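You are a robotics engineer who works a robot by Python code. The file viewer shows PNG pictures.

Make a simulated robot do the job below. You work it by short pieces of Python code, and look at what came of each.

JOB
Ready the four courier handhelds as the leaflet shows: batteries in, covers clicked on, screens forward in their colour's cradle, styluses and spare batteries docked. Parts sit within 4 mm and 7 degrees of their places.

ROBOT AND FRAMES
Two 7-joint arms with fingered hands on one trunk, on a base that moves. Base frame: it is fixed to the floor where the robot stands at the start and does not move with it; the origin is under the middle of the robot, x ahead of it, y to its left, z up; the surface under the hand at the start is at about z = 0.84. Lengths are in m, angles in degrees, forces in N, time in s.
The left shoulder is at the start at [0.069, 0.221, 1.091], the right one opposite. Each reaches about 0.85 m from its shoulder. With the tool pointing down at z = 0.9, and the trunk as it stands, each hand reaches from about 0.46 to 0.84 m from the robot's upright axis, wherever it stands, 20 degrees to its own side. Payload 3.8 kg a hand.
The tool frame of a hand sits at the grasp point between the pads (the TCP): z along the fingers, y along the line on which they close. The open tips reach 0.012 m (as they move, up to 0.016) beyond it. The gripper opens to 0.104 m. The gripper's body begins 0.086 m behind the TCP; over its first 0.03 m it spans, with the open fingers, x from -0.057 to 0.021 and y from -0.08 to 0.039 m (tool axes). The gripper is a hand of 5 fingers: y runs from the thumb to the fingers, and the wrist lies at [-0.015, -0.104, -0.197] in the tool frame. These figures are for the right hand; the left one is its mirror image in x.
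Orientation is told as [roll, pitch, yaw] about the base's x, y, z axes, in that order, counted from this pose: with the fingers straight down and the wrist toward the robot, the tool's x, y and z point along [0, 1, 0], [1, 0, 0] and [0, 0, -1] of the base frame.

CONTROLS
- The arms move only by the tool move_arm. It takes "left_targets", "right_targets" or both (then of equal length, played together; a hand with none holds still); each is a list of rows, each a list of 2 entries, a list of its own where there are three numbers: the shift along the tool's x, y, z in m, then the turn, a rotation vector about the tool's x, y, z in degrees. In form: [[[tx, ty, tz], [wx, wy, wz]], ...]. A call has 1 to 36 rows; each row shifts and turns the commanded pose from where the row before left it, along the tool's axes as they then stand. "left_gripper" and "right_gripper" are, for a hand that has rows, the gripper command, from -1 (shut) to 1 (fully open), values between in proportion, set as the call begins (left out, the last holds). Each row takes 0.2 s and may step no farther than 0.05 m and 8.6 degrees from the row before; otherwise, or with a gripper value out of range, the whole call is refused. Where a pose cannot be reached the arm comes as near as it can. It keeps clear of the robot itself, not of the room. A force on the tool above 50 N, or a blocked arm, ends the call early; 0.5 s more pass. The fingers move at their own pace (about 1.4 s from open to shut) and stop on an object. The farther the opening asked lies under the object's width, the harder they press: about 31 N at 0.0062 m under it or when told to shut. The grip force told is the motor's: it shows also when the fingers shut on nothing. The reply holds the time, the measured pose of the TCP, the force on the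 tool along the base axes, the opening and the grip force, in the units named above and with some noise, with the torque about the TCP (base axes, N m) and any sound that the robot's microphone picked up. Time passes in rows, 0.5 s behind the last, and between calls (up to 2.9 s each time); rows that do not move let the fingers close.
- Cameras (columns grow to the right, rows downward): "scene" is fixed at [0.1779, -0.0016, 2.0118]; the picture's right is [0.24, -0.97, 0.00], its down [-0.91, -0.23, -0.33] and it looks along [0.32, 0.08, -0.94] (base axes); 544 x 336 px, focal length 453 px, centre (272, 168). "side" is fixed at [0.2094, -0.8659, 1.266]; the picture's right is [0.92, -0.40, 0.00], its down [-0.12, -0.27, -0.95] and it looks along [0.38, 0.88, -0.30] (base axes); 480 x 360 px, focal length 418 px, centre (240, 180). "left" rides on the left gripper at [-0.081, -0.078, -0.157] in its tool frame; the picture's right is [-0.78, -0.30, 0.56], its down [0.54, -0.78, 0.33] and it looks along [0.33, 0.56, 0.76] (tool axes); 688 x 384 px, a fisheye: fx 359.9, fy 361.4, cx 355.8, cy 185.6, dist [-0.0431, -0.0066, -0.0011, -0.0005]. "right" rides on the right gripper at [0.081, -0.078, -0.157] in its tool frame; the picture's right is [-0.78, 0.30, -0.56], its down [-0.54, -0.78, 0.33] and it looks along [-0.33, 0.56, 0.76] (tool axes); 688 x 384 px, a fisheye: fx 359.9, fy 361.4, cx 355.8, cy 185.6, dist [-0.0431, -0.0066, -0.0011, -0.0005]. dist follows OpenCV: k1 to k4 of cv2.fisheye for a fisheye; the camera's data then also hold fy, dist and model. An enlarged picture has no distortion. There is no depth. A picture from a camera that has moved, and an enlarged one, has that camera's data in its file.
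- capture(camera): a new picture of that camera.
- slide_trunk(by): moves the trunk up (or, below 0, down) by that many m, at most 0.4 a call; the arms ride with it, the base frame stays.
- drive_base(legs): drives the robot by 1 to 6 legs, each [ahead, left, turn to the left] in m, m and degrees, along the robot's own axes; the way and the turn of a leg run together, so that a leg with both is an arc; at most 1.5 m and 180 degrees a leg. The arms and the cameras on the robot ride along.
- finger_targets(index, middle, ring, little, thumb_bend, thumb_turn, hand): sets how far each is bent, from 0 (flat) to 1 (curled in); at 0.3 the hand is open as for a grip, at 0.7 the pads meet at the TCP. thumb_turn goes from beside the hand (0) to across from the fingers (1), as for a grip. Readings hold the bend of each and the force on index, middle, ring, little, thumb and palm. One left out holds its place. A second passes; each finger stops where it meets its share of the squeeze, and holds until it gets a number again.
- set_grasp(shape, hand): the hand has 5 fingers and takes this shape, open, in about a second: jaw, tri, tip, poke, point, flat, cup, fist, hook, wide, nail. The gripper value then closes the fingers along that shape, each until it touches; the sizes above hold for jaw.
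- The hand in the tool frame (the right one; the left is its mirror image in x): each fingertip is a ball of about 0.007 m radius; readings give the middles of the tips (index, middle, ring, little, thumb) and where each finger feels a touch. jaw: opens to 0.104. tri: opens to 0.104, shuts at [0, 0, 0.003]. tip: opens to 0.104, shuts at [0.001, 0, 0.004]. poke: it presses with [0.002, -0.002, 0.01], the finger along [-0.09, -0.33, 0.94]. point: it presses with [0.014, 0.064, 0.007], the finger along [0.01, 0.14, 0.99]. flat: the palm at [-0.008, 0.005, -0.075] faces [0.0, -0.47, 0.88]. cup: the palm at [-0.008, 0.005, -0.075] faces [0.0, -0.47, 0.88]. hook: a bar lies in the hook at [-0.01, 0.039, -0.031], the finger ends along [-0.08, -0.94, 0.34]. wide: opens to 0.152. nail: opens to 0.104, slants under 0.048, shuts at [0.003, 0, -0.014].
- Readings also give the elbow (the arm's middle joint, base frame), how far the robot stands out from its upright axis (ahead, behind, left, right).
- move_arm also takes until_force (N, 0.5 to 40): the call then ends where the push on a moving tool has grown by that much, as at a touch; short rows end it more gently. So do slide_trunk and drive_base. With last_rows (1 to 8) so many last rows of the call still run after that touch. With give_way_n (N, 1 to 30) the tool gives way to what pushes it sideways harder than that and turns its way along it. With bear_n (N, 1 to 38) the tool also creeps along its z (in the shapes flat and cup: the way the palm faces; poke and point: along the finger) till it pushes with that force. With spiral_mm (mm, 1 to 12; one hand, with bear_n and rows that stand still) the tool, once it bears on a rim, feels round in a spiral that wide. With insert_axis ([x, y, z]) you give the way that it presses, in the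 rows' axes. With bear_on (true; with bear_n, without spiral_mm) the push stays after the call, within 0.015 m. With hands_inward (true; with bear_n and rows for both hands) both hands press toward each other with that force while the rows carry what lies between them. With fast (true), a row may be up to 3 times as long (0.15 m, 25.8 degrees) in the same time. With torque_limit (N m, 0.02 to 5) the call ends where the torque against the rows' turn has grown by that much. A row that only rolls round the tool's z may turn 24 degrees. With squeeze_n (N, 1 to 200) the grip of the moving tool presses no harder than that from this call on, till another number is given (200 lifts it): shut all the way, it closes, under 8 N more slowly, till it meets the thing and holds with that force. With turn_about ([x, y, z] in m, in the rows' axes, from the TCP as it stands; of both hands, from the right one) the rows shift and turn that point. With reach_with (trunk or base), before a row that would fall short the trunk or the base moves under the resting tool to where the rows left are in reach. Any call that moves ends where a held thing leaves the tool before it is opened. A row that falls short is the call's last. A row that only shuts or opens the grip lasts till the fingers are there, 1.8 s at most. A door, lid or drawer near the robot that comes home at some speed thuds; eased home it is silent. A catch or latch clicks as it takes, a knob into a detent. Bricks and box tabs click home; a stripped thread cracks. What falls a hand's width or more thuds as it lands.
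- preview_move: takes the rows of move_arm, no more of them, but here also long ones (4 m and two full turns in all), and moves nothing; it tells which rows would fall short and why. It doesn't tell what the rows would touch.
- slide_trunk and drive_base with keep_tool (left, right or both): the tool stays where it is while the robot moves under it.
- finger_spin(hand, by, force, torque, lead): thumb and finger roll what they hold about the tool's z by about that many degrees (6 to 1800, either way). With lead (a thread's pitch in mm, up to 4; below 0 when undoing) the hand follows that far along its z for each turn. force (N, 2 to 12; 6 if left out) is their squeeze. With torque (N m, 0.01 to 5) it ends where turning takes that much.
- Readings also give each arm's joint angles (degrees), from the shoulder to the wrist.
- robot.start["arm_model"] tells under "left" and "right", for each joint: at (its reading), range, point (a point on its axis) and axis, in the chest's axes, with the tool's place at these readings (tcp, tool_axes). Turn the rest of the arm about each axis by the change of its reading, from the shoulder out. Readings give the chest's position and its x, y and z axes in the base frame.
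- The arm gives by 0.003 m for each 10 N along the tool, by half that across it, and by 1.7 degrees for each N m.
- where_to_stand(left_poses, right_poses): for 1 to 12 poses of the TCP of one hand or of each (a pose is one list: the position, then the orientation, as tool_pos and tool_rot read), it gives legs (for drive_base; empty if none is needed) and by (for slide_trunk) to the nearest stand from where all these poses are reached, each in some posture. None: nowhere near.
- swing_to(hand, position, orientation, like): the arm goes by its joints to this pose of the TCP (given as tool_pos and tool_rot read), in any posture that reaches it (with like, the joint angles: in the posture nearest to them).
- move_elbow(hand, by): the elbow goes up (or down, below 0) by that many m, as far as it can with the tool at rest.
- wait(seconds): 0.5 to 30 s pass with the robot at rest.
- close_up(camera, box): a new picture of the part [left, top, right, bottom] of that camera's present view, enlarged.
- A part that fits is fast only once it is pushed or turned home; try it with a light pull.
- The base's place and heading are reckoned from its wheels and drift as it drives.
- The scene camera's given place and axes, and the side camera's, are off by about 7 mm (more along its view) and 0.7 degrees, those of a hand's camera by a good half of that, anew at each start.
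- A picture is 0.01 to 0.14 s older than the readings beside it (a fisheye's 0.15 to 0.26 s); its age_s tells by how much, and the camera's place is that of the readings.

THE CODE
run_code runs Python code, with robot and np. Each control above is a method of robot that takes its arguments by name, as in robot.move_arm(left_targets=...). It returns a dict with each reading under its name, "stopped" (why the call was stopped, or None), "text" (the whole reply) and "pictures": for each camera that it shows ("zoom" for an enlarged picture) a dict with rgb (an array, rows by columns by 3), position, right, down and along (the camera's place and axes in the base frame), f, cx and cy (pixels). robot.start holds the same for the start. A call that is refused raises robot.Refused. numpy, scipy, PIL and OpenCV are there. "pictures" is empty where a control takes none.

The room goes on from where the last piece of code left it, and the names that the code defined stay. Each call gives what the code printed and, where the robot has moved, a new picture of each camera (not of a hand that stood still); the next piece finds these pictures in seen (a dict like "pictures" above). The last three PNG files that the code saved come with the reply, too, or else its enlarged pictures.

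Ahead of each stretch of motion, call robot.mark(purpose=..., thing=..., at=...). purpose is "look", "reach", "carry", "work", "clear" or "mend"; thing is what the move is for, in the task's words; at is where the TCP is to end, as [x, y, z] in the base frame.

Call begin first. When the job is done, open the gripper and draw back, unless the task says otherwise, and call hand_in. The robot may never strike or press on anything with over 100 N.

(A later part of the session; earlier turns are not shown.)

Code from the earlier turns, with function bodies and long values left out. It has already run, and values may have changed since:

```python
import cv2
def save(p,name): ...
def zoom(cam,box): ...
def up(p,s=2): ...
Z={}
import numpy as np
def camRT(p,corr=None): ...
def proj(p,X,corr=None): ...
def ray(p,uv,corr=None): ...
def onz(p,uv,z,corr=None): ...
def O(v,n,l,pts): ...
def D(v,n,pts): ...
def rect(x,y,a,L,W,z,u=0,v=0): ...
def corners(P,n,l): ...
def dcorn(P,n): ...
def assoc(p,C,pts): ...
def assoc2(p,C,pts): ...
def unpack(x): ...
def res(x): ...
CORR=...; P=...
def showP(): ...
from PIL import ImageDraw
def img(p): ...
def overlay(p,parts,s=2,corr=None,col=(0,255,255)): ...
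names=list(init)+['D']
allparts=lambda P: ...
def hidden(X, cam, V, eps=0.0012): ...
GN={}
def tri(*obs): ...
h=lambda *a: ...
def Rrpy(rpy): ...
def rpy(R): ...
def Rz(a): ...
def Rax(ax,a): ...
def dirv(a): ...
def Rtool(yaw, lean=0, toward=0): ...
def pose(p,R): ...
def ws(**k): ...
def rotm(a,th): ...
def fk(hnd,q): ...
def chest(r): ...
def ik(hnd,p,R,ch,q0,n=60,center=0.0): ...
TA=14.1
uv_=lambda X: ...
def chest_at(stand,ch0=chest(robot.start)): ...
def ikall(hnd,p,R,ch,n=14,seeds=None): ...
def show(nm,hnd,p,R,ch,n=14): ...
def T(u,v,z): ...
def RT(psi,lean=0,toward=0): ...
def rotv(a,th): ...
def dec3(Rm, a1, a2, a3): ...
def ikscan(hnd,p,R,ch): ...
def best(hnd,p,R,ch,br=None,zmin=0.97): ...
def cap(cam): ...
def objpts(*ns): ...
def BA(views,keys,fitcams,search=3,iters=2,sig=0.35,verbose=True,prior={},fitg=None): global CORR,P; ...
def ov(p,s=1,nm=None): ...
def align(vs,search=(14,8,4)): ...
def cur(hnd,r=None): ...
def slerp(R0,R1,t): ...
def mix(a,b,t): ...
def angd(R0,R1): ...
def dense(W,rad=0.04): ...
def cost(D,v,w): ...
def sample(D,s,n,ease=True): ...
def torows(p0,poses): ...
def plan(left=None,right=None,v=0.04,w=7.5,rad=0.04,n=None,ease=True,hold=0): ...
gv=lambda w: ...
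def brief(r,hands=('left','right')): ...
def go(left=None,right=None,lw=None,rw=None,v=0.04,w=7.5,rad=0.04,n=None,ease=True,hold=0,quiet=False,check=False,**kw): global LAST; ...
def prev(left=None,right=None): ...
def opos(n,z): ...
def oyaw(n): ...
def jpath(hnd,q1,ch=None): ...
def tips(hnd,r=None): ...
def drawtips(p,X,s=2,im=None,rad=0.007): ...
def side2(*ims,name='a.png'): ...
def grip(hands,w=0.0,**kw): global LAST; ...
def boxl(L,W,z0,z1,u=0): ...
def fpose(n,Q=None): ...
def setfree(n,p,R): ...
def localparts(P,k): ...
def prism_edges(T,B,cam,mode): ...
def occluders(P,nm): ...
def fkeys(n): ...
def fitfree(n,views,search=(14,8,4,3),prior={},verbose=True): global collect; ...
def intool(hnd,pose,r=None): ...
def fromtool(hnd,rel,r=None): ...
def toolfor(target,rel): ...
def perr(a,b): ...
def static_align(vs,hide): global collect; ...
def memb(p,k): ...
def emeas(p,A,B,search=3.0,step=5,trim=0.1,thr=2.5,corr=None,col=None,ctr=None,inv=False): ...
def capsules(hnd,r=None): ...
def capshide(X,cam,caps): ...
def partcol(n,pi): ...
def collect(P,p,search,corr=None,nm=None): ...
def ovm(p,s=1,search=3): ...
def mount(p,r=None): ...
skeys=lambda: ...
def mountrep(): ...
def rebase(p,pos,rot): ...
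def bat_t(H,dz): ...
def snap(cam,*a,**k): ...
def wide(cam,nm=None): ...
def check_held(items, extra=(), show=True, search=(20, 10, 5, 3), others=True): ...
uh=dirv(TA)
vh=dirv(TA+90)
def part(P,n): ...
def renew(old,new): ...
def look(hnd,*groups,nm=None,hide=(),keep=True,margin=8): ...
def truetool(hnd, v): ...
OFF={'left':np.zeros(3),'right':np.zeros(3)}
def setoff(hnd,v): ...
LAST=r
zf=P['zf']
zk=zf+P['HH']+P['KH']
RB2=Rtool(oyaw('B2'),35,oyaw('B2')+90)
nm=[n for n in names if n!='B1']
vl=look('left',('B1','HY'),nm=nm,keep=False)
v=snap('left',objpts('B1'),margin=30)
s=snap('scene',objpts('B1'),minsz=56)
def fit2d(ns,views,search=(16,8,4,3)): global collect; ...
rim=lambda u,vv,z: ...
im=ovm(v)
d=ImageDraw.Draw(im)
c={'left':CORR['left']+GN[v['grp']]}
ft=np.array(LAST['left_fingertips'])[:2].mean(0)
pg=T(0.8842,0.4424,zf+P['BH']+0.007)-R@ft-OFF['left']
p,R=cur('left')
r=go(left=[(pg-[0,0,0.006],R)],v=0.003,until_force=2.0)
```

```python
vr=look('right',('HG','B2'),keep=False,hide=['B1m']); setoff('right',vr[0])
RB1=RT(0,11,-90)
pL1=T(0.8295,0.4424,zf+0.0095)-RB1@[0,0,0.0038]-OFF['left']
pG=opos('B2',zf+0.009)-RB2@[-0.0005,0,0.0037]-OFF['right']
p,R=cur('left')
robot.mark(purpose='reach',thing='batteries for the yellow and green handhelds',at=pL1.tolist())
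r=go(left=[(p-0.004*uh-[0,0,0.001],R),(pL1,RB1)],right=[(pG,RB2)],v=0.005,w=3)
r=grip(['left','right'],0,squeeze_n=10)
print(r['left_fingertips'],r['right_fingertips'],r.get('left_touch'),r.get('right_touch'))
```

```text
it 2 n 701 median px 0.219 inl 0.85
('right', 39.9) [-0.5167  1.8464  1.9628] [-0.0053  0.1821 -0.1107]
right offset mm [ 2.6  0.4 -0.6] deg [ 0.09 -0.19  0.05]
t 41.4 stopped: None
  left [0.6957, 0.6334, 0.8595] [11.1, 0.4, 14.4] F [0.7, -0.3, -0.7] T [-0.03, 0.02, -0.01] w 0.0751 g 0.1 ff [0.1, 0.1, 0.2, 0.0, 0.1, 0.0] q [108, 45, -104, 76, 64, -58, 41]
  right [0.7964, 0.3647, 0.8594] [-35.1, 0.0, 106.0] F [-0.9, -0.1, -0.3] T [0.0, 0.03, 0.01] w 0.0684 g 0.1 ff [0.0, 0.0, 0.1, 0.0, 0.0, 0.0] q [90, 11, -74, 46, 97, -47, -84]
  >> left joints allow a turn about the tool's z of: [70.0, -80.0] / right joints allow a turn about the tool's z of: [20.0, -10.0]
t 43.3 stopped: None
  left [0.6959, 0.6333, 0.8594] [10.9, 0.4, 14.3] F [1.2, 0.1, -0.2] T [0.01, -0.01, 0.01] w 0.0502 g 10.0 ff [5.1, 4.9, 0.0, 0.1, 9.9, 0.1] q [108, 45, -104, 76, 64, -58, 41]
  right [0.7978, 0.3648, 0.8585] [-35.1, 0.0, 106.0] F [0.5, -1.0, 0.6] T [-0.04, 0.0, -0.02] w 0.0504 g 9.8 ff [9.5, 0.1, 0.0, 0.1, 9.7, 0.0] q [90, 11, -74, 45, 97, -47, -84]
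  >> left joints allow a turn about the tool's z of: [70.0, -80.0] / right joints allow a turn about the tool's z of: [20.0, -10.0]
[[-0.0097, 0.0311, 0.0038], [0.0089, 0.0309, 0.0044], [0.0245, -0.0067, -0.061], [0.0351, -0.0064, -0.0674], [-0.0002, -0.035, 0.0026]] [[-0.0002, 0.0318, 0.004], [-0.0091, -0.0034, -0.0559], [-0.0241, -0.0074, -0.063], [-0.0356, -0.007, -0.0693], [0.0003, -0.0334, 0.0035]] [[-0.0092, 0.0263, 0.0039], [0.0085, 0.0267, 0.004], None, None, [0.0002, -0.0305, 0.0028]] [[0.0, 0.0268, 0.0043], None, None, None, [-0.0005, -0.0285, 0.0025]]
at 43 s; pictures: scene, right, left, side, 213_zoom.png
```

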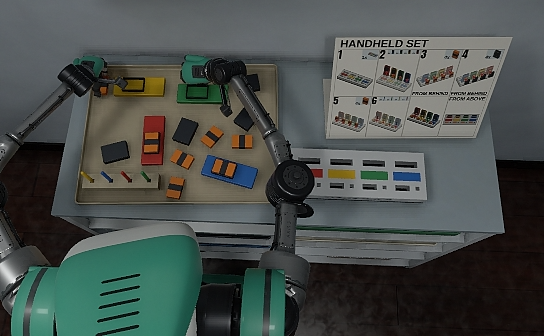

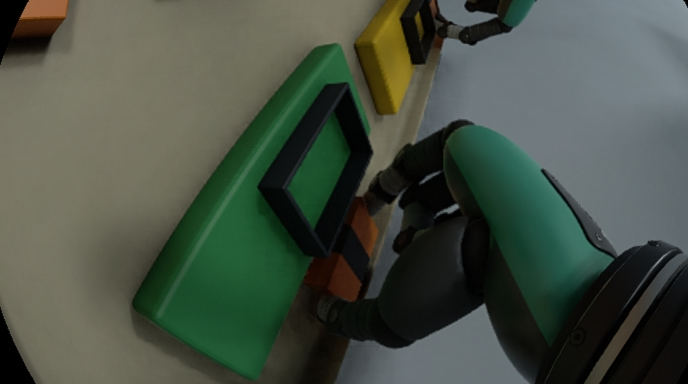

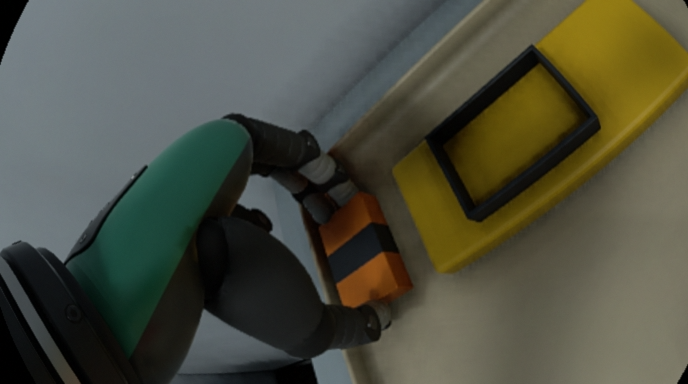

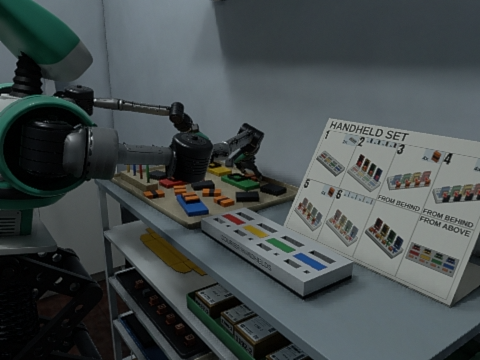

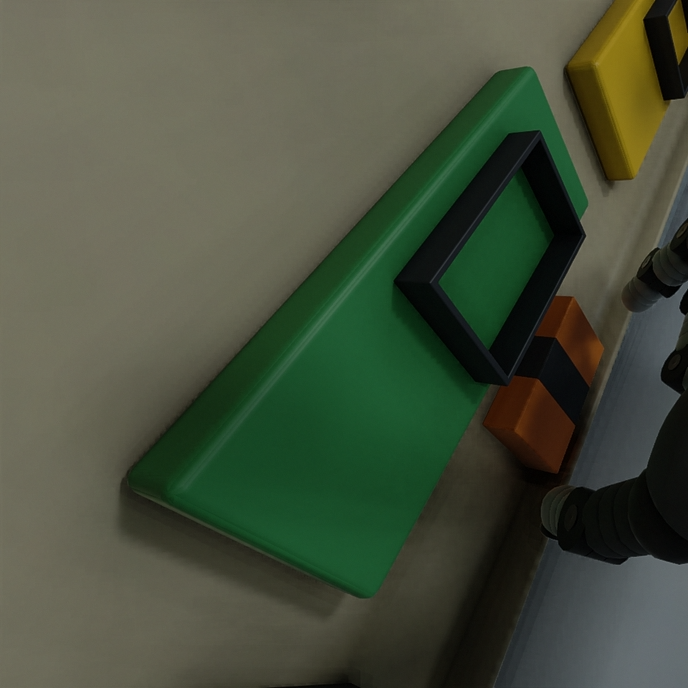

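```python
for n in('B1m','B2'): names.remove(n)
pl,Rl=cur('left'); pr_,Rr=cur('right')
relL=intool('left',(np.r_[(pl+Rl@[0,-0.002,0.004])[:2],zf+P['BH']/2-OFF['left'][2]],Rz(TA+0.3)))
relR=intool('right',(np.r_[(pr_+Rr@[0,-0.001,0.004])[:2],zf+P['BH']/2-OFF['right'][2]],Rz(oyaw('B2'))))
def bat_t(H,dz,flip=0): return opos(H,zk+P['BH']/2+dz),Rz(oyaw(H)+flip)
def sh(ps,d): return ps[0]+np.array(d),ps[1]
tl=sh(toolfor(bat_t('HY',0.005,180),relL),-OFF['left']); tr=sh(toolfor(bat_t('HG',0.005),relR),-OFF['right'])
WL=[(np.r_[pl[:2],tl[0][2]+0.012],Rl),sh(tl,[0,0,0.012]),tl]; WR=[(np.r_[pr_[:2],tr[0][2]+0.012],Rr),sh(tr,[0,0,0.012]),tr]
pr=prev(left=WL,right=WR)
assert 'every row' in pr['text']
robot.mark(purpose='carry',thing='batteries into the yellow and green handhelds',at=tl[0].tolist())
r=go(left=WL,right=WR,v=0.025,rad=0.015)
```

```text
every row is in reach
left fingertips at the last pose, as now bent (base frame): [[0.713, 0.501, 0.885], [0.73, 0.505, 0.889], [0.726, 0.542, 0.956], [0.735, 0.545, 0.964], [0.707, 0.568, 0.889]]
right fingertips at the last pose, as now bent (base frame): [[0.728, 0.384, 0.888], [0.708, 0.344, 0.942], [0.717, 0.341, 0.957], [0.724, 0.343, 0.968], [0.741, 0.319, 0.888]]
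t 47.1 stopped: None
  left [0.7145, 0.5315, 0.8918] [11.0, 0.5, -77.5] F [0.6, -0.4, -1.2] T [-0.01, 0.0, 0.0] w 0.0502 g 10.0 ff [5.1, 4.6, 0.0, 0.1, 9.8, 0.0] q [99, 29, -81, 40, 117, -76, -85]
  right [0.7324, 0.3512, 0.891] [-35.1, 0.2, 102.2] F [0.1, 0.1, -0.4] T [0.0, 0.03, -0.04] w 0.0504 g 10.0 ff [9.8, 0.0, 0.0, 0.1, 9.7, 0.0] q [93, 26, -81, 77, 84, -44, -54]
  >> left joints allow a turn about the tool's z of: [10.0, -200.0] / right joints allow a turn about the tool's z of: [200.0, -70.0]
at 47 s; pictures: scene, right, left, side
```

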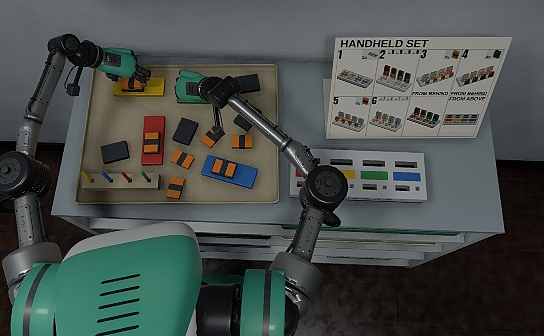

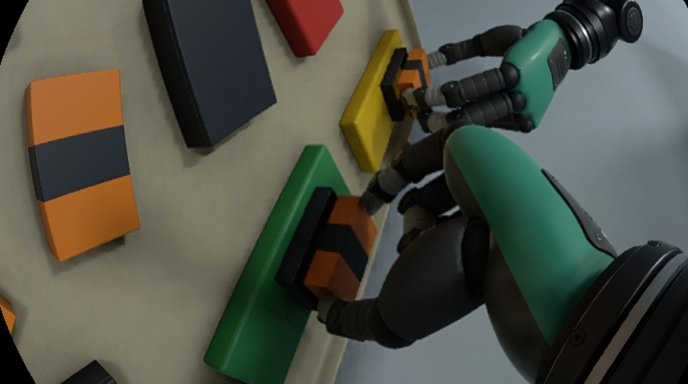

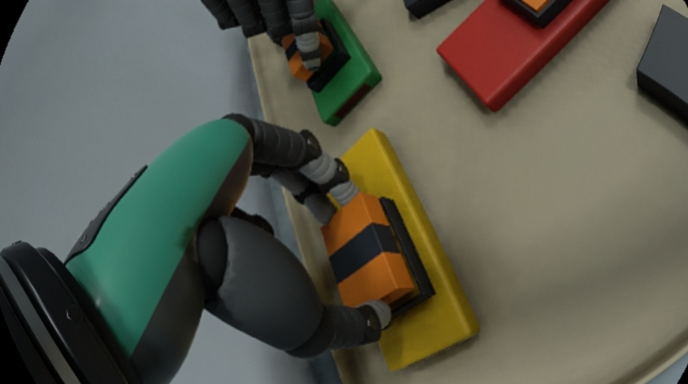

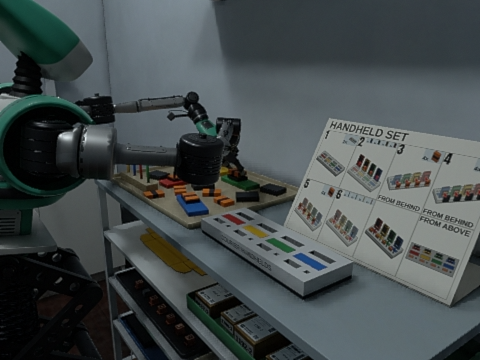

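```python
rel,V=check_held([('left','fB1',relL,bat_t('HY',0,180)),('right','fB2',relR,bat_t('HG',0))],search=(30,16,8,3))
```

```text
it 2 n 323 median px 0.367 inl 0.79
('left', 47.1) [-0.3985  1.8545  0.7481] [ 0.0213  0.2924 -0.0052]
it 2 n 421 median px 0.171 inl 0.89
('right', 47.1) [-1.6502  1.2399  1.5167] [0.0628 0.2728 0.0052]
it 1 n 170 median px 0.598 inl 0.55
left fB1 off target mm [-3.7  -1.94  5.37] deg [ 1.68 -0.9   1.03]
it 1 n 150 median px 0.329 inl 0.67
right fB2 off target mm [-1.03 -1.18  5.46] deg [-0.72  0.16 -0.5 ]
at 47 s; pictures: a.png, b.png
```

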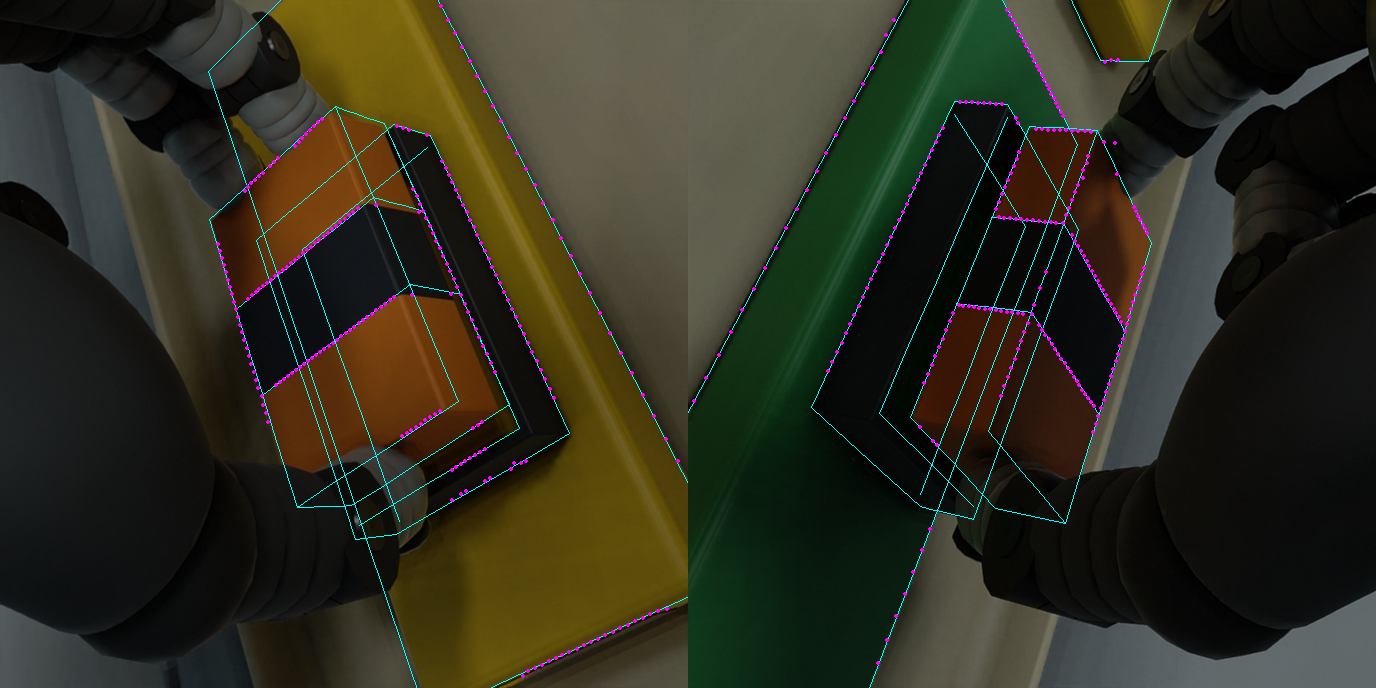

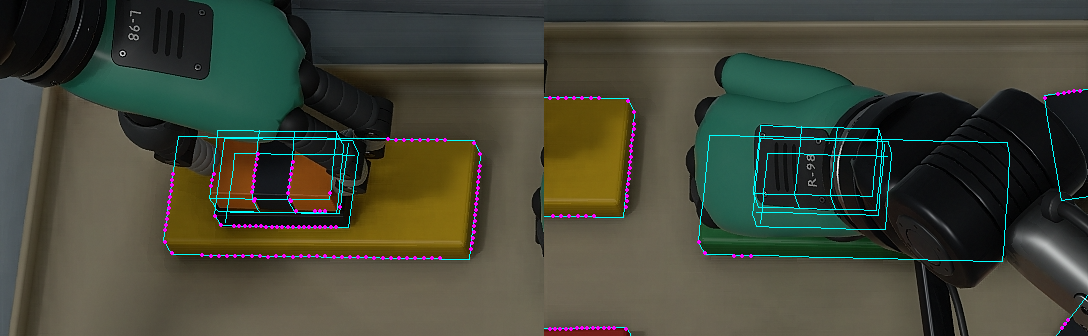

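```python
_pc=partcol
def partcol(n,pi):
    c=_pc(n,pi); return 'orange' if c=='bat' else c
nm=names+['fB1','fB2']
xl=snap('left',objpts('fB2'),margin=25,nm=nm); xr=snap('right',objpts('fB1'),margin=25,nm=nm)
for p in(V['left'],V['right'],V['lefts'],V['rights']): p['names']=nm
static_align([wide('left',nm),V['left'],xl],['fB1','fB2']); static_align([wide('right',nm),V['right'],xr],['fB1','fB2'])
fitfree('fB1',[V['left']],search=(20,10,5,3)); print(perr(fpose('fB1'),bat_t('HY',0,180)))
psL=fitfree('fB1',[V['left'],V['lefts'],xr],search=(5,3)); print(perr(psL,bat_t('HY',0,180)))
fitfree('fB2',[V['right']],search=(10,5,3)); print(perr(fpose('fB2'),bat_t('HG',0)))
psR=fitfree('fB2',[V['right'],xl],search=(5,3)); print(perr(psR,bat_t('HG',0)))
side2(ovm(V['left']),ovm(V['right'])); side2(ovm(xl),ovm(xr),name='b.png')
```

```text
it 2 n 397 median px 0.439 inl 0.72
('left', 47.1) [0.6488 1.469  0.4807] [-0.0744 -0.0427 -0.041 ]
it 2 n 578 median px 0.319 inl 0.82
('right', 47.1) [-1.4331  0.8482  1.5909] [-0.028   0.1986 -0.1151]
it 3 n 132 median px 0.476 inl 0.58
(array([-4.3436, -1.7153,  6.1685]), array([ 2.1816, -0.4187,  1.6098]))
it 1 n 206 median px 0.620 inl 0.51
(array([-4.4333, -1.6934,  6.2823]), array([1.9497, 0.1351, 1.6513]))
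it 2 n 144 median px 0.300 inl 0.67
(array([-1.0017, -1.0043,  5.4089]), array([-0.7981,  0.2202, -0.4375]))
it 1 n 218 median px 0.398 inl 0.64
(array([-0.08  , -0.4551,  4.9256]), array([-0.8308, -0.1445, -0.1375]))
at 47 s; pictures: a.png, b.png
```

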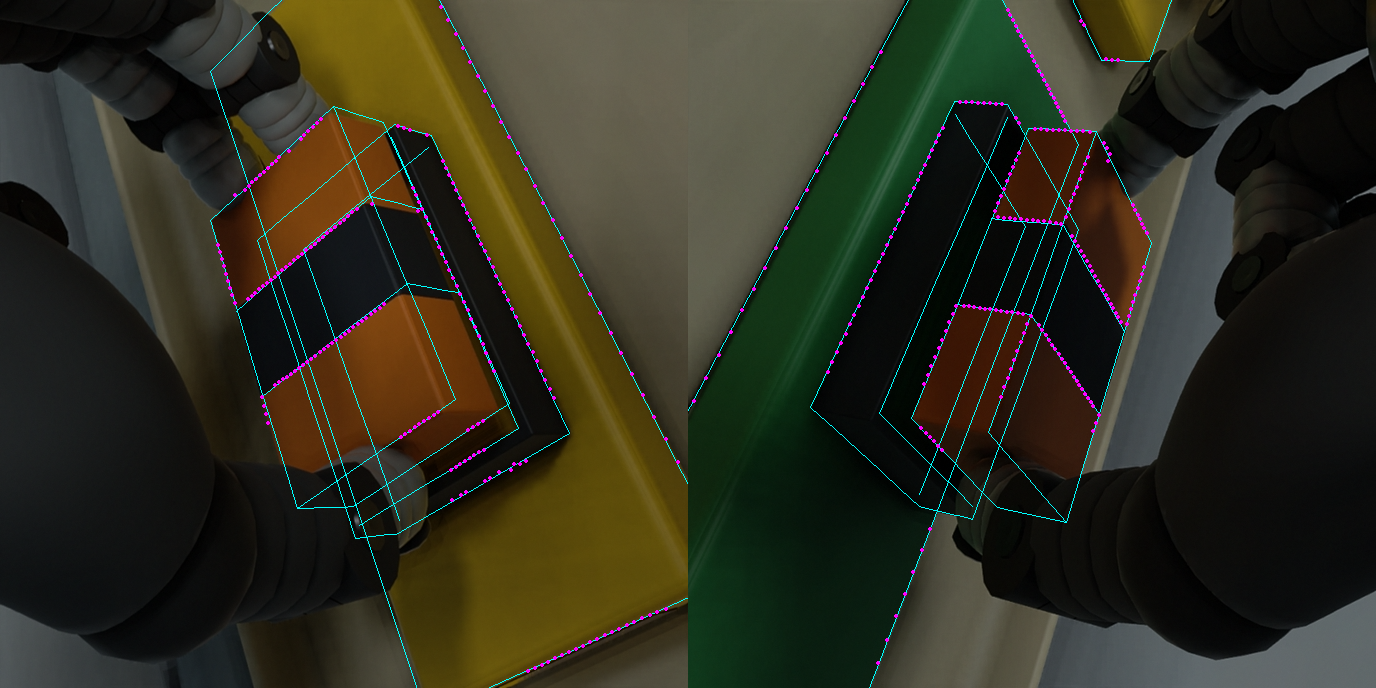

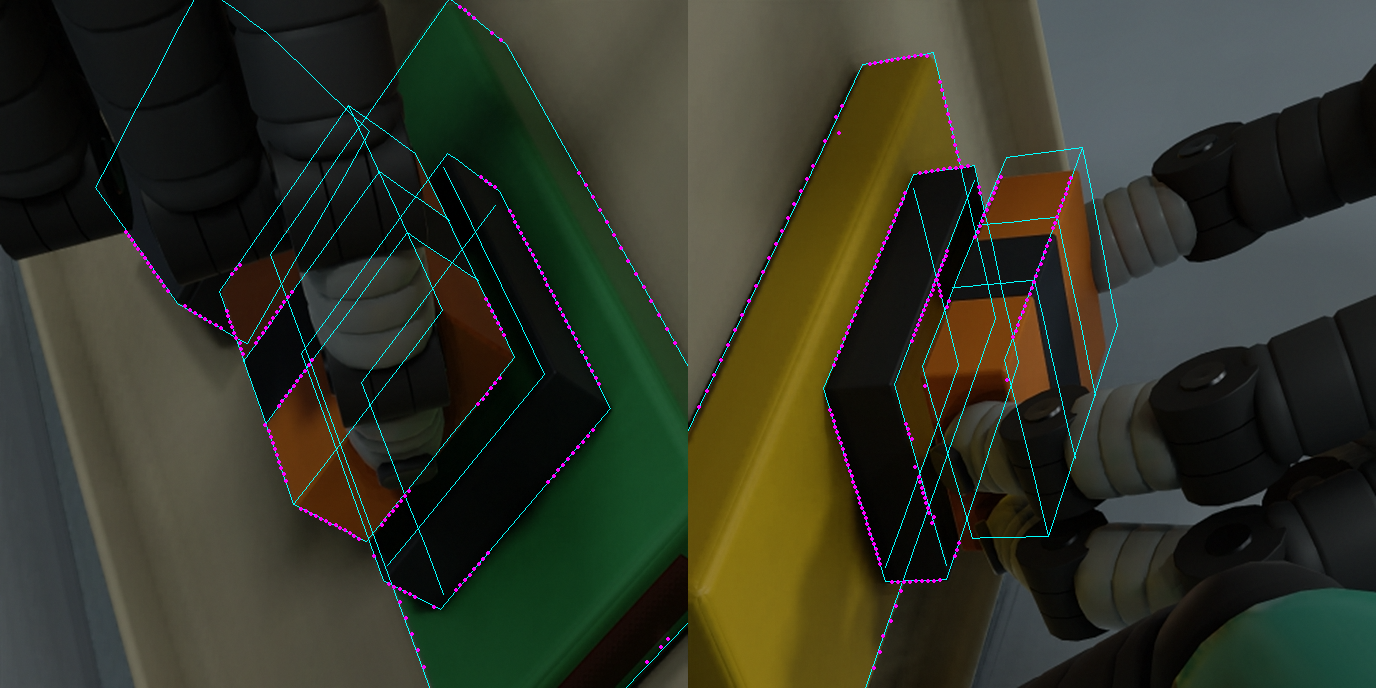

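```python
_memb=memb
def memb(p,k):
    d=p.setdefault('_m',{})
    if k=='orange':
        if 'or2' not in d:
            a=cv2.GaussianBlur(np.asarray(p['rgb']).astype(np.float32),(0,0),0.8)+1e-3; gr=a[...,1]/a[...,0]; br=a[...,2]/a[...,0]
            d['or2']=np.clip((0.70-gr)/0.07,0,1)*np.clip((gr-0.24)/0.06,0,1)*np.clip((0.45-br)/0.1,0,1)*np.clip((gr-br-0.07)/0.06,0,1)*np.clip((a[...,0]-22)/10,0,1)
        return d['or2']
    return _memb(p,k)
setfree('fB1',*sh(bat_t('HY',0.004,180),[-0.001,-0.001,0]))
fitfree('fB1',[V['left'],xr,V['lefts']],search=(20,12,6,3)); print(perr(fpose('fB1'),bat_t('HY',0,180)))
psL=fitfree('fB1',[V['left'],V['lefts'],xr],search=(3,3)); print(perr(psL,bat_t('HY',0,180)))
psR=fitfree('fB2',[V['right'],xl],search=(5,3)); print(perr(psR,bat_t('HG',0)))
side2(ovm(V['left']),ovm(xr))
```

```text
it 3 n 359 median px 0.573 inl 0.56
(array([-1.9647, -1.8753,  4.8877]), array([0.533 , 1.2237, 0.0248]))
it 1 n 360 median px 0.567 inl 0.59
(array([-1.968 , -1.8668,  4.8854]), array([0.6151, 1.1759, 0.1031]))
it 1 n 216 median px 0.419 inl 0.65
(array([-0.0787, -0.4536,  4.9245]), array([-0.8233, -0.1459, -0.1494]))
at 47 s; pictures: a.png
```

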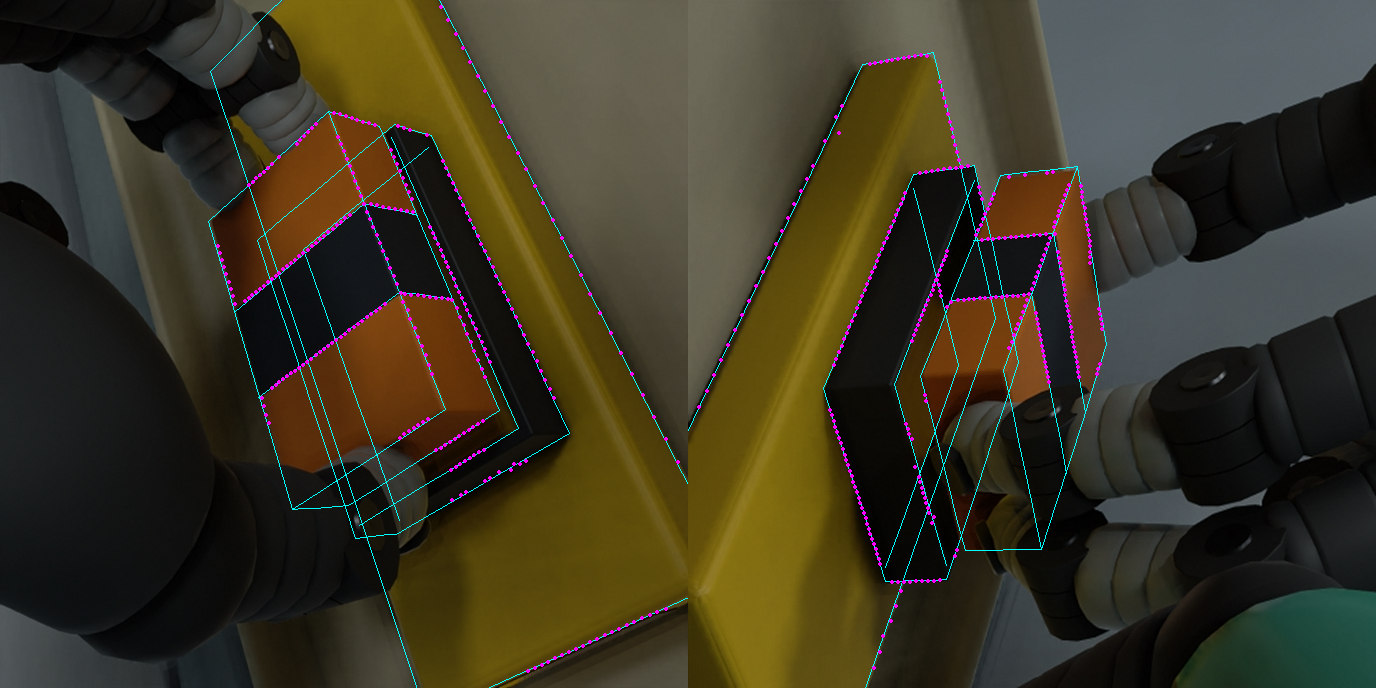

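```python
def only(ns,fn):
    global collect
    c0=collect
    def c1(P,p,search,corr=None,nm=None): return c0(P,p,search,corr,nm=[n for n in ns if n in p['names']] or ['none'])if any(n in p['names'] for n in ns) else []
    collect=c1
    try: return fn()
    finally: collect=c0
only(['fB1','fB2'],lambda:BA([V['left'],V['right'],xl,xr],fkeys('fB1')+fkeys('fB2')+['BL','BW','BH'],[],search=3,iters=2,fitg=False))
print([round(P[k]*1000,2) for k in('BL','BW','BH')])
psL=fpose('fB1'); psR=fpose('fB2'); print(perr(psL,bat_t('HY',0,180)),perr(psR,bat_t('HG',0)))
relL=intool('left',psL); relR=intool('right',psR)
WL=[toolfor(bat_t('HY',d,180),relL) for d in(0.003,-0.004)]; WR=[toolfor(bat_t('HG',d),relR) for d in(0.003,-0.004)]
robot.mark(purpose='carry',thing='batteries into the yellow and green handhelds',at=WL[-1][0].tolist())
r=go(left=WL,right=WR,v=0.003,rad=0.001,until_force=2.5)
print('depth',(fromtool('left',relL)[0][2]-P['BH']/2-zk)*1000,(fromtool('right',relR)[0][2]-P['BH']/2-zk)*1000, r.get('left_touch'),r.get('right_touch'))
```

```text
it 1 n 539 median px 0.487 inl 0.63
[np.float64(55.5), np.float64(35.5), np.float64(13.62)]
(array([-2.0658, -1.9335,  4.584 ]), array([ 0.5841,  1.5864, -0.3522])) (array([-0.05  , -0.3585,  4.6488]), array([-0.7208, -0.1868, -0.0617]))
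t 48.6 stopped: stopped in row 5 (left hand): the force on the tool changed by as much as was asked; the commanded pose now lies on the row's line, as far along as the tool got
  left [0.7168, 0.5357, 0.8867] [12.5, -0.4, -77.2] F [0.3, 0.1, -0.8] T [0.02, -0.01, 0.0] w 0.0502 g 9.7 ff [5.1, 4.6, 0.0, 0.0, 9.8, 0.0] q [97, 30, -80, 42, 117, -74, -86]
  right [0.7322, 0.3515, 0.8859] [-35.1, -0.3, 102.2] F [0.0, -0.1, -0.1] T [0.05, -0.01, 0.01] w 0.0505 g 10.1 ff [9.7, 0.0, 0.0, 0.1, 9.8, 0.1] q [92, 26, -80, 77, 84, -44, -54]
  >> left joints allow a turn about the tool's z of: [10.0, -200.0] / right joints allow a turn about the tool's z of: [200.0, -80.0] / stopped in row 5 (left hand): the force on the tool changed by as much as was asked; the commanded pose now lies on the row's line, as far along as the tool got
depth -0.5561196235982502 -0.4579597805565161 [[-0.009, 0.0264, 0.004], [0.008, 0.0257, 0.0054], None, None, [-0.0002, -0.0298, 0.003]] [[0.0009, 0.0267, 0.0039], None, None, None, [0.0001, -0.0293, 0.0026]]
at 49 s; pictures: scene, right, left, side
```

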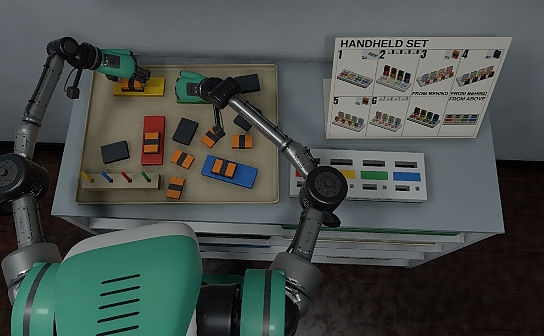

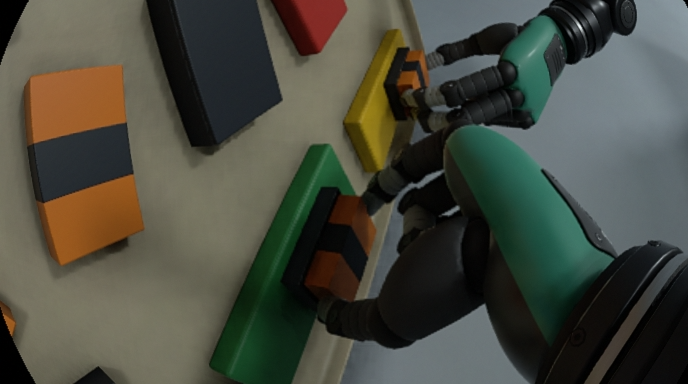

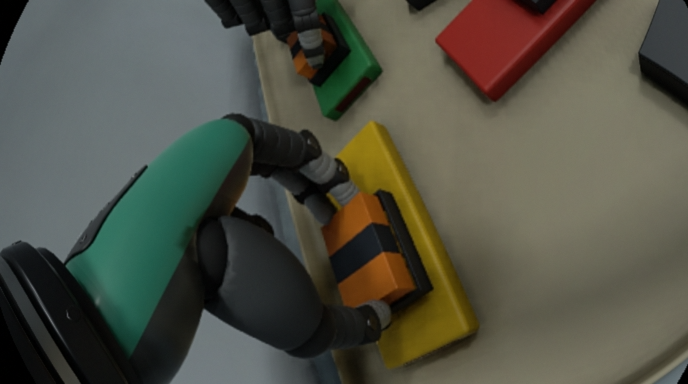

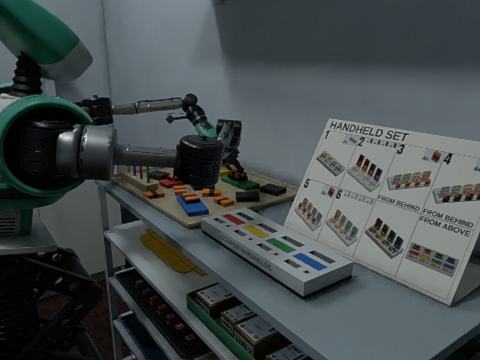

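```python
rel,V=check_held([('left','fB1',relL,bat_t('HY',0,180)),('right','fB2',relR,bat_t('HG',0))],search=(16,8,3))
```

```text
it 2 n 294 median px 0.349 inl 0.77
('left', 48.6) [ 1.2496 -2.3604  0.5858] [-0.5741 -0.3511  0.3803]
it 2 n 384 median px 0.161 inl 0.91
('right', 48.6) [-0.8134  2.0198  2.4818] [0.0922 0.2179 0.0171]
it 1 n 181 median px 0.393 inl 0.62
left fB1 off target mm [-0.01  0.08  0.2 ] deg [ 0.05 -0.25  0.01]
it 1 n 122 median px 0.247 inl 0.70
right fB2 off target mm [ 0.26 -0.23  0.22] deg [-0.63  2.43 -0.07]
at 49 s; pictures: a.png, b.png
```

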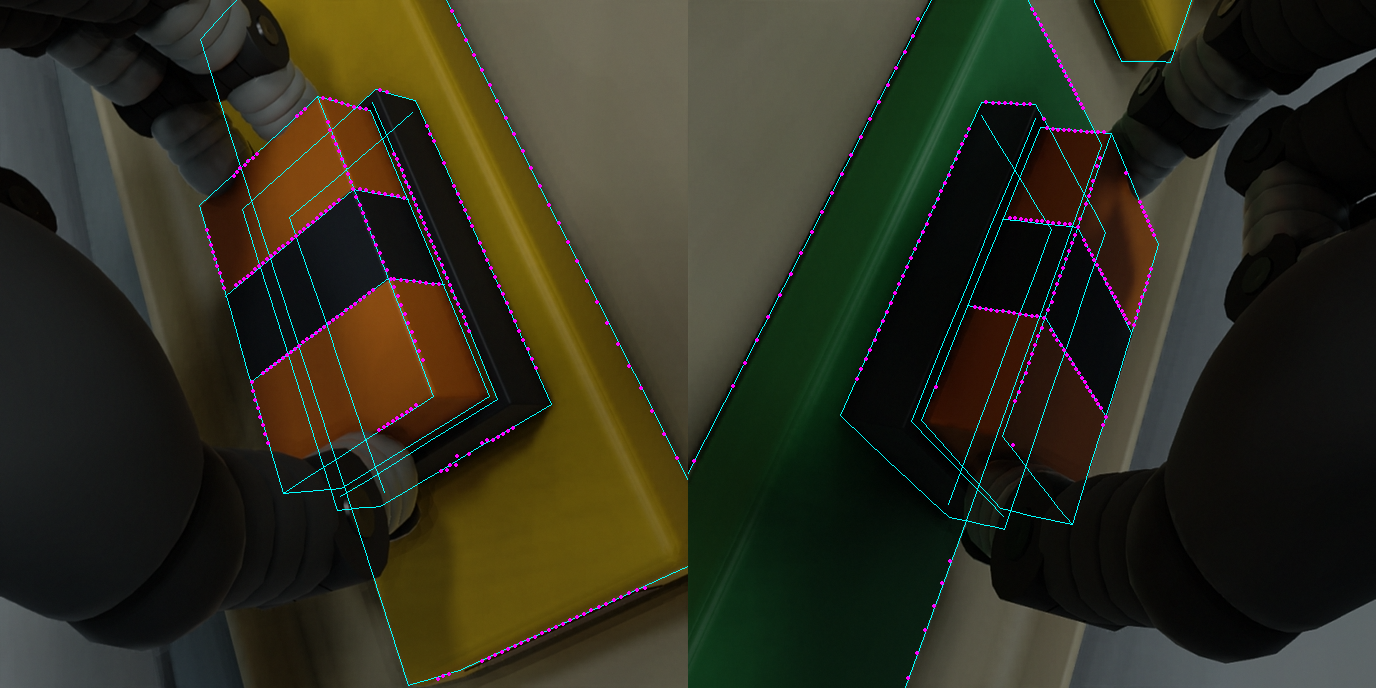

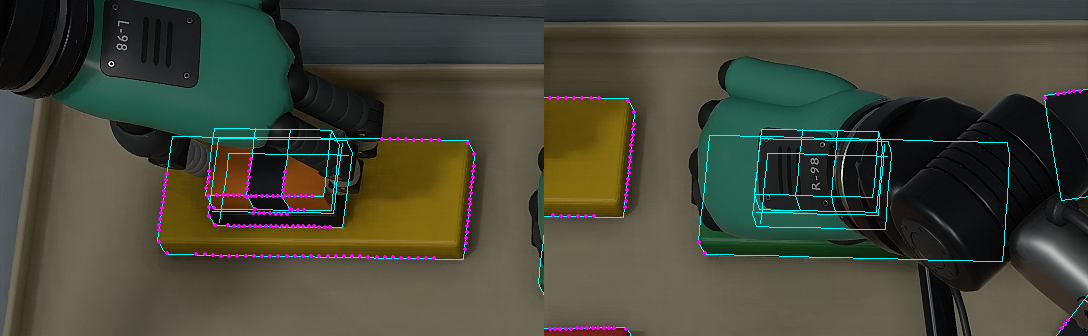

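```python
z0=[cur(h_)[0][2] for h_ in('left','right')]
r=go(left=[sh(cur('left'),[0,0,-0.0045])],right=[sh(cur('right'),[0,0,-0.0045])],v=0.0015,until_force=3.5)
print([round((cur(h_)[0][2]-a)*1000,1) for h_,a in zip(('left','right'),z0)],r.get('left_touch'),r.get('right_touch'))
v1=snap('left',objpts('fB1'),margin=40); v2=snap('right',objpts('fB2'),margin=40); side2(up(v1,1),up(v2,1))
```

```text
t 49.9 stopped: None
  left [0.7167, 0.5352, 0.8834] [12.5, -0.5, -77.2] F [-0.7, -0.3, -0.6] T [0.0, 0.0, -0.01] w 0.0502 g 9.9 ff [5.4, 4.4, 0.1, 0.0, 9.7, 0.0] q [97, 30, -80, 42, 117, -74, -86]
  right [0.7316, 0.3521, 0.881] [-35.0, -0.4, 102.2] F [-0.3, 0.0, 0.5] T [-0.03, 0.01, 0.02] w 0.0505 g 10.2 ff [9.9, 0.1, 0.1, 0.0, 9.7, 0.1] q [91, 26, -81, 77, 83, -43, -54]
  >> left joints allow a turn about the tool's z of: [10.0, -200.0] / right joints allow a turn about the tool's z of: [200.0, -80.0]
[np.float64(-3.3), np.float64(-4.9)] [[-0.0091, 0.0261, 0.0031], [0.0082, 0.0263, 0.0051], None, None, [0.0007, -0.0297, 0.0027]] [[0.0007, 0.0269, 0.0039], None, None, None, [0.0003, -0.029, 0.0036]]
at 50 s; pictures: scene, right, left, side, a.png
```

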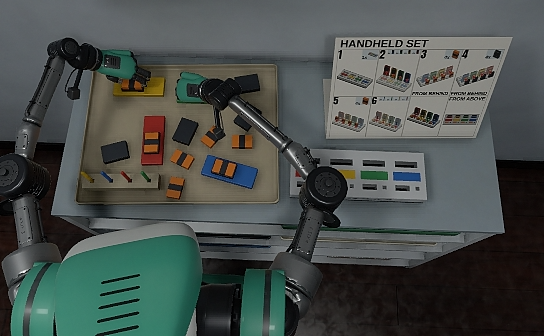

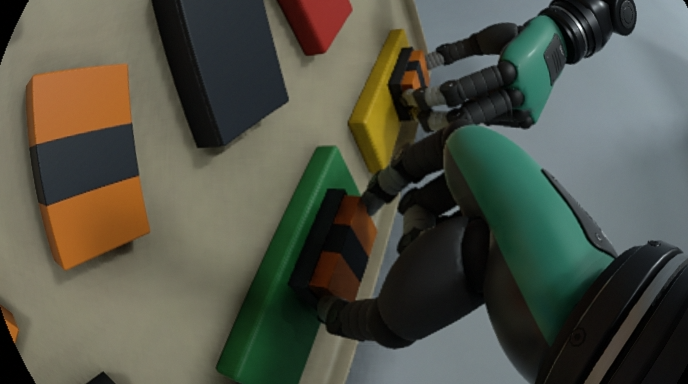

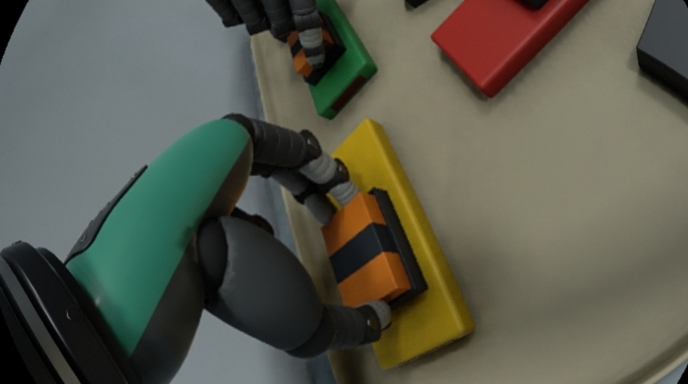

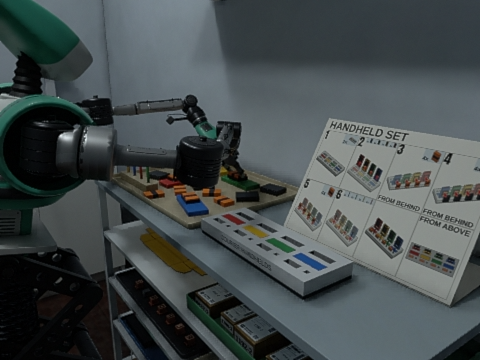

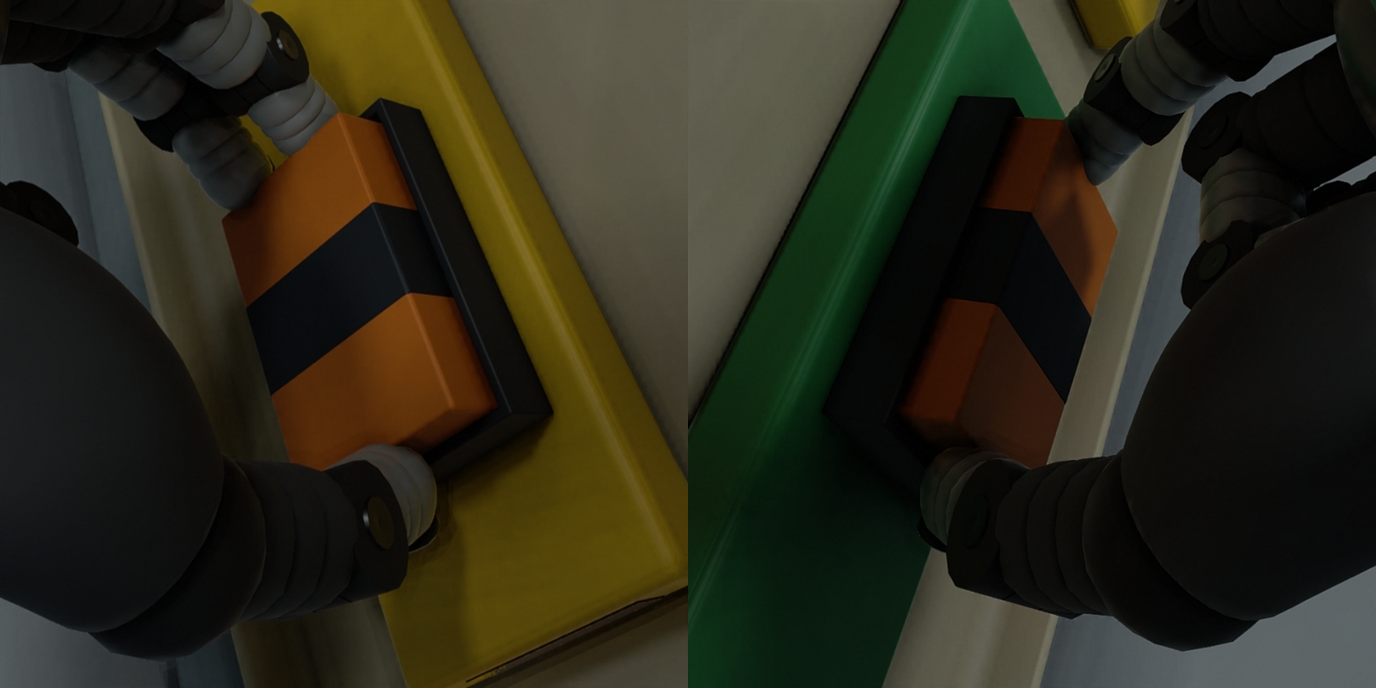

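```python
robot.mark(purpose='clear',thing='batteries in the yellow and green handhelds',at=(cur('left')[0]+[0,0,0.04]).tolist())
r=grip(['left','right'],0.066)
renew('HY','HYb'); renew('HG','HGb')
zc=zf+0.0105
RC1=Rtool(oyaw('C1')-180,11,oyaw('C1')+90); RC4=Rtool(oyaw('C4')-90)
def tcpfor(c,R,ft=(0,0,0.0038)): return np.array(c)-R@np.array(ft)
pC1=tcpfor(opos('C1',zc),RC1); pC4=tcpfor(opos('C4',zc),RC4)
WL=[sh(cur('left'),[0,0,0.035]),(pC1+[0,0,0.06],RC1),(pC1+[0,0,0.035],RC1)]
WR=[sh(cur('right'),[0,0,0.04]),(pC4+[0,0,0.065],RC4),(pC4+[0,0,0.045],RC4)]
pr=prev(left=WL+[(pC1,RC1)],right=WR+[(pC4,RC4)]); assert 'every row' in pr['text']
robot.mark(purpose='reach',thing='covers for the yellow and green handhelds',at=pC1.tolist())
r=go(left=WL,right=WR,lw=0.086,rad=0.025)
r=robot.set_grasp(shape='tri',hand='right'); LAST=r
```

```text
t 51.4 stopped: None
  left [0.7159, 0.535, 0.8827] [12.5, -0.4, -77.2] F [0.4, 0.1, -0.2] T [0.02, -0.03, -0.01] w 0.066 g 0.1 ff [0.0, 0.0, 0.0, 0.1, 0.0, 0.0] q [97, 30, -80, 42, 116, -74, -86]
  right [0.7318, 0.3522, 0.8805] [-35.1, -0.4, 102.2] F [-1.0, 0.2, 0.0] T [0.0, -0.02, 0.03] w 0.066 g 0.0 ff [0.0, 0.0, 0.0, 0.0, 0.1, 0.0] q [91, 26, -81, 77, 83, -43, -54]
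  >> left joints allow a turn about the tool's z of: [10.0, -200.0] / right joints allow a turn about the tool's z of: [200.0, -80.0]
every row is in reach
left fingertips at the last pose, as now bent (base frame): [[0.523, 0.481, 0.854], [0.537, 0.49, 0.857], [0.518, 0.534, 0.92], [0.526, 0.539, 0.928], [0.49, 0.556, 0.856]]
right fingertips at the last pose, as now bent (base frame): [[0.838, 0.238, 0.856], [0.803, 0.212, 0.908], [0.805, 0.196, 0.917], [0.81, 0.186, 0.922], [0.765, 0.206, 0.857]]
t 54.7 stopped: None
  left [0.5108, 0.5206, 0.894] [10.9, 0.2, -60.3] F [-0.9, 0.3, -0.3] T [0.02, 0.01, 0.0] w 0.0856 g 0.0 ff [0.0, 0.0, 0.1, 0.1, 0.0, 0.1] q [97, 78, -84, 116, 104, -56, -41]
  right [0.8034, 0.2212, 0.9042] [0.3, 0.2, 23.7] F [-0.1, -0.4, -0.6] T [0.0, 0.02, -0.03] w 0.066 g 0.0 ff [0.1, 0.0, 0.1, 0.1, 0.1, 0.1] q [98, 28, -80, 66, 67, -62, 28]
  >> left joints allow a turn about the tool's z of: [160.0, -170.0] / right joints allow a turn about the tool's z of: [70.0, -50.0]
at 56 s; pictures: scene, right, left, side
```

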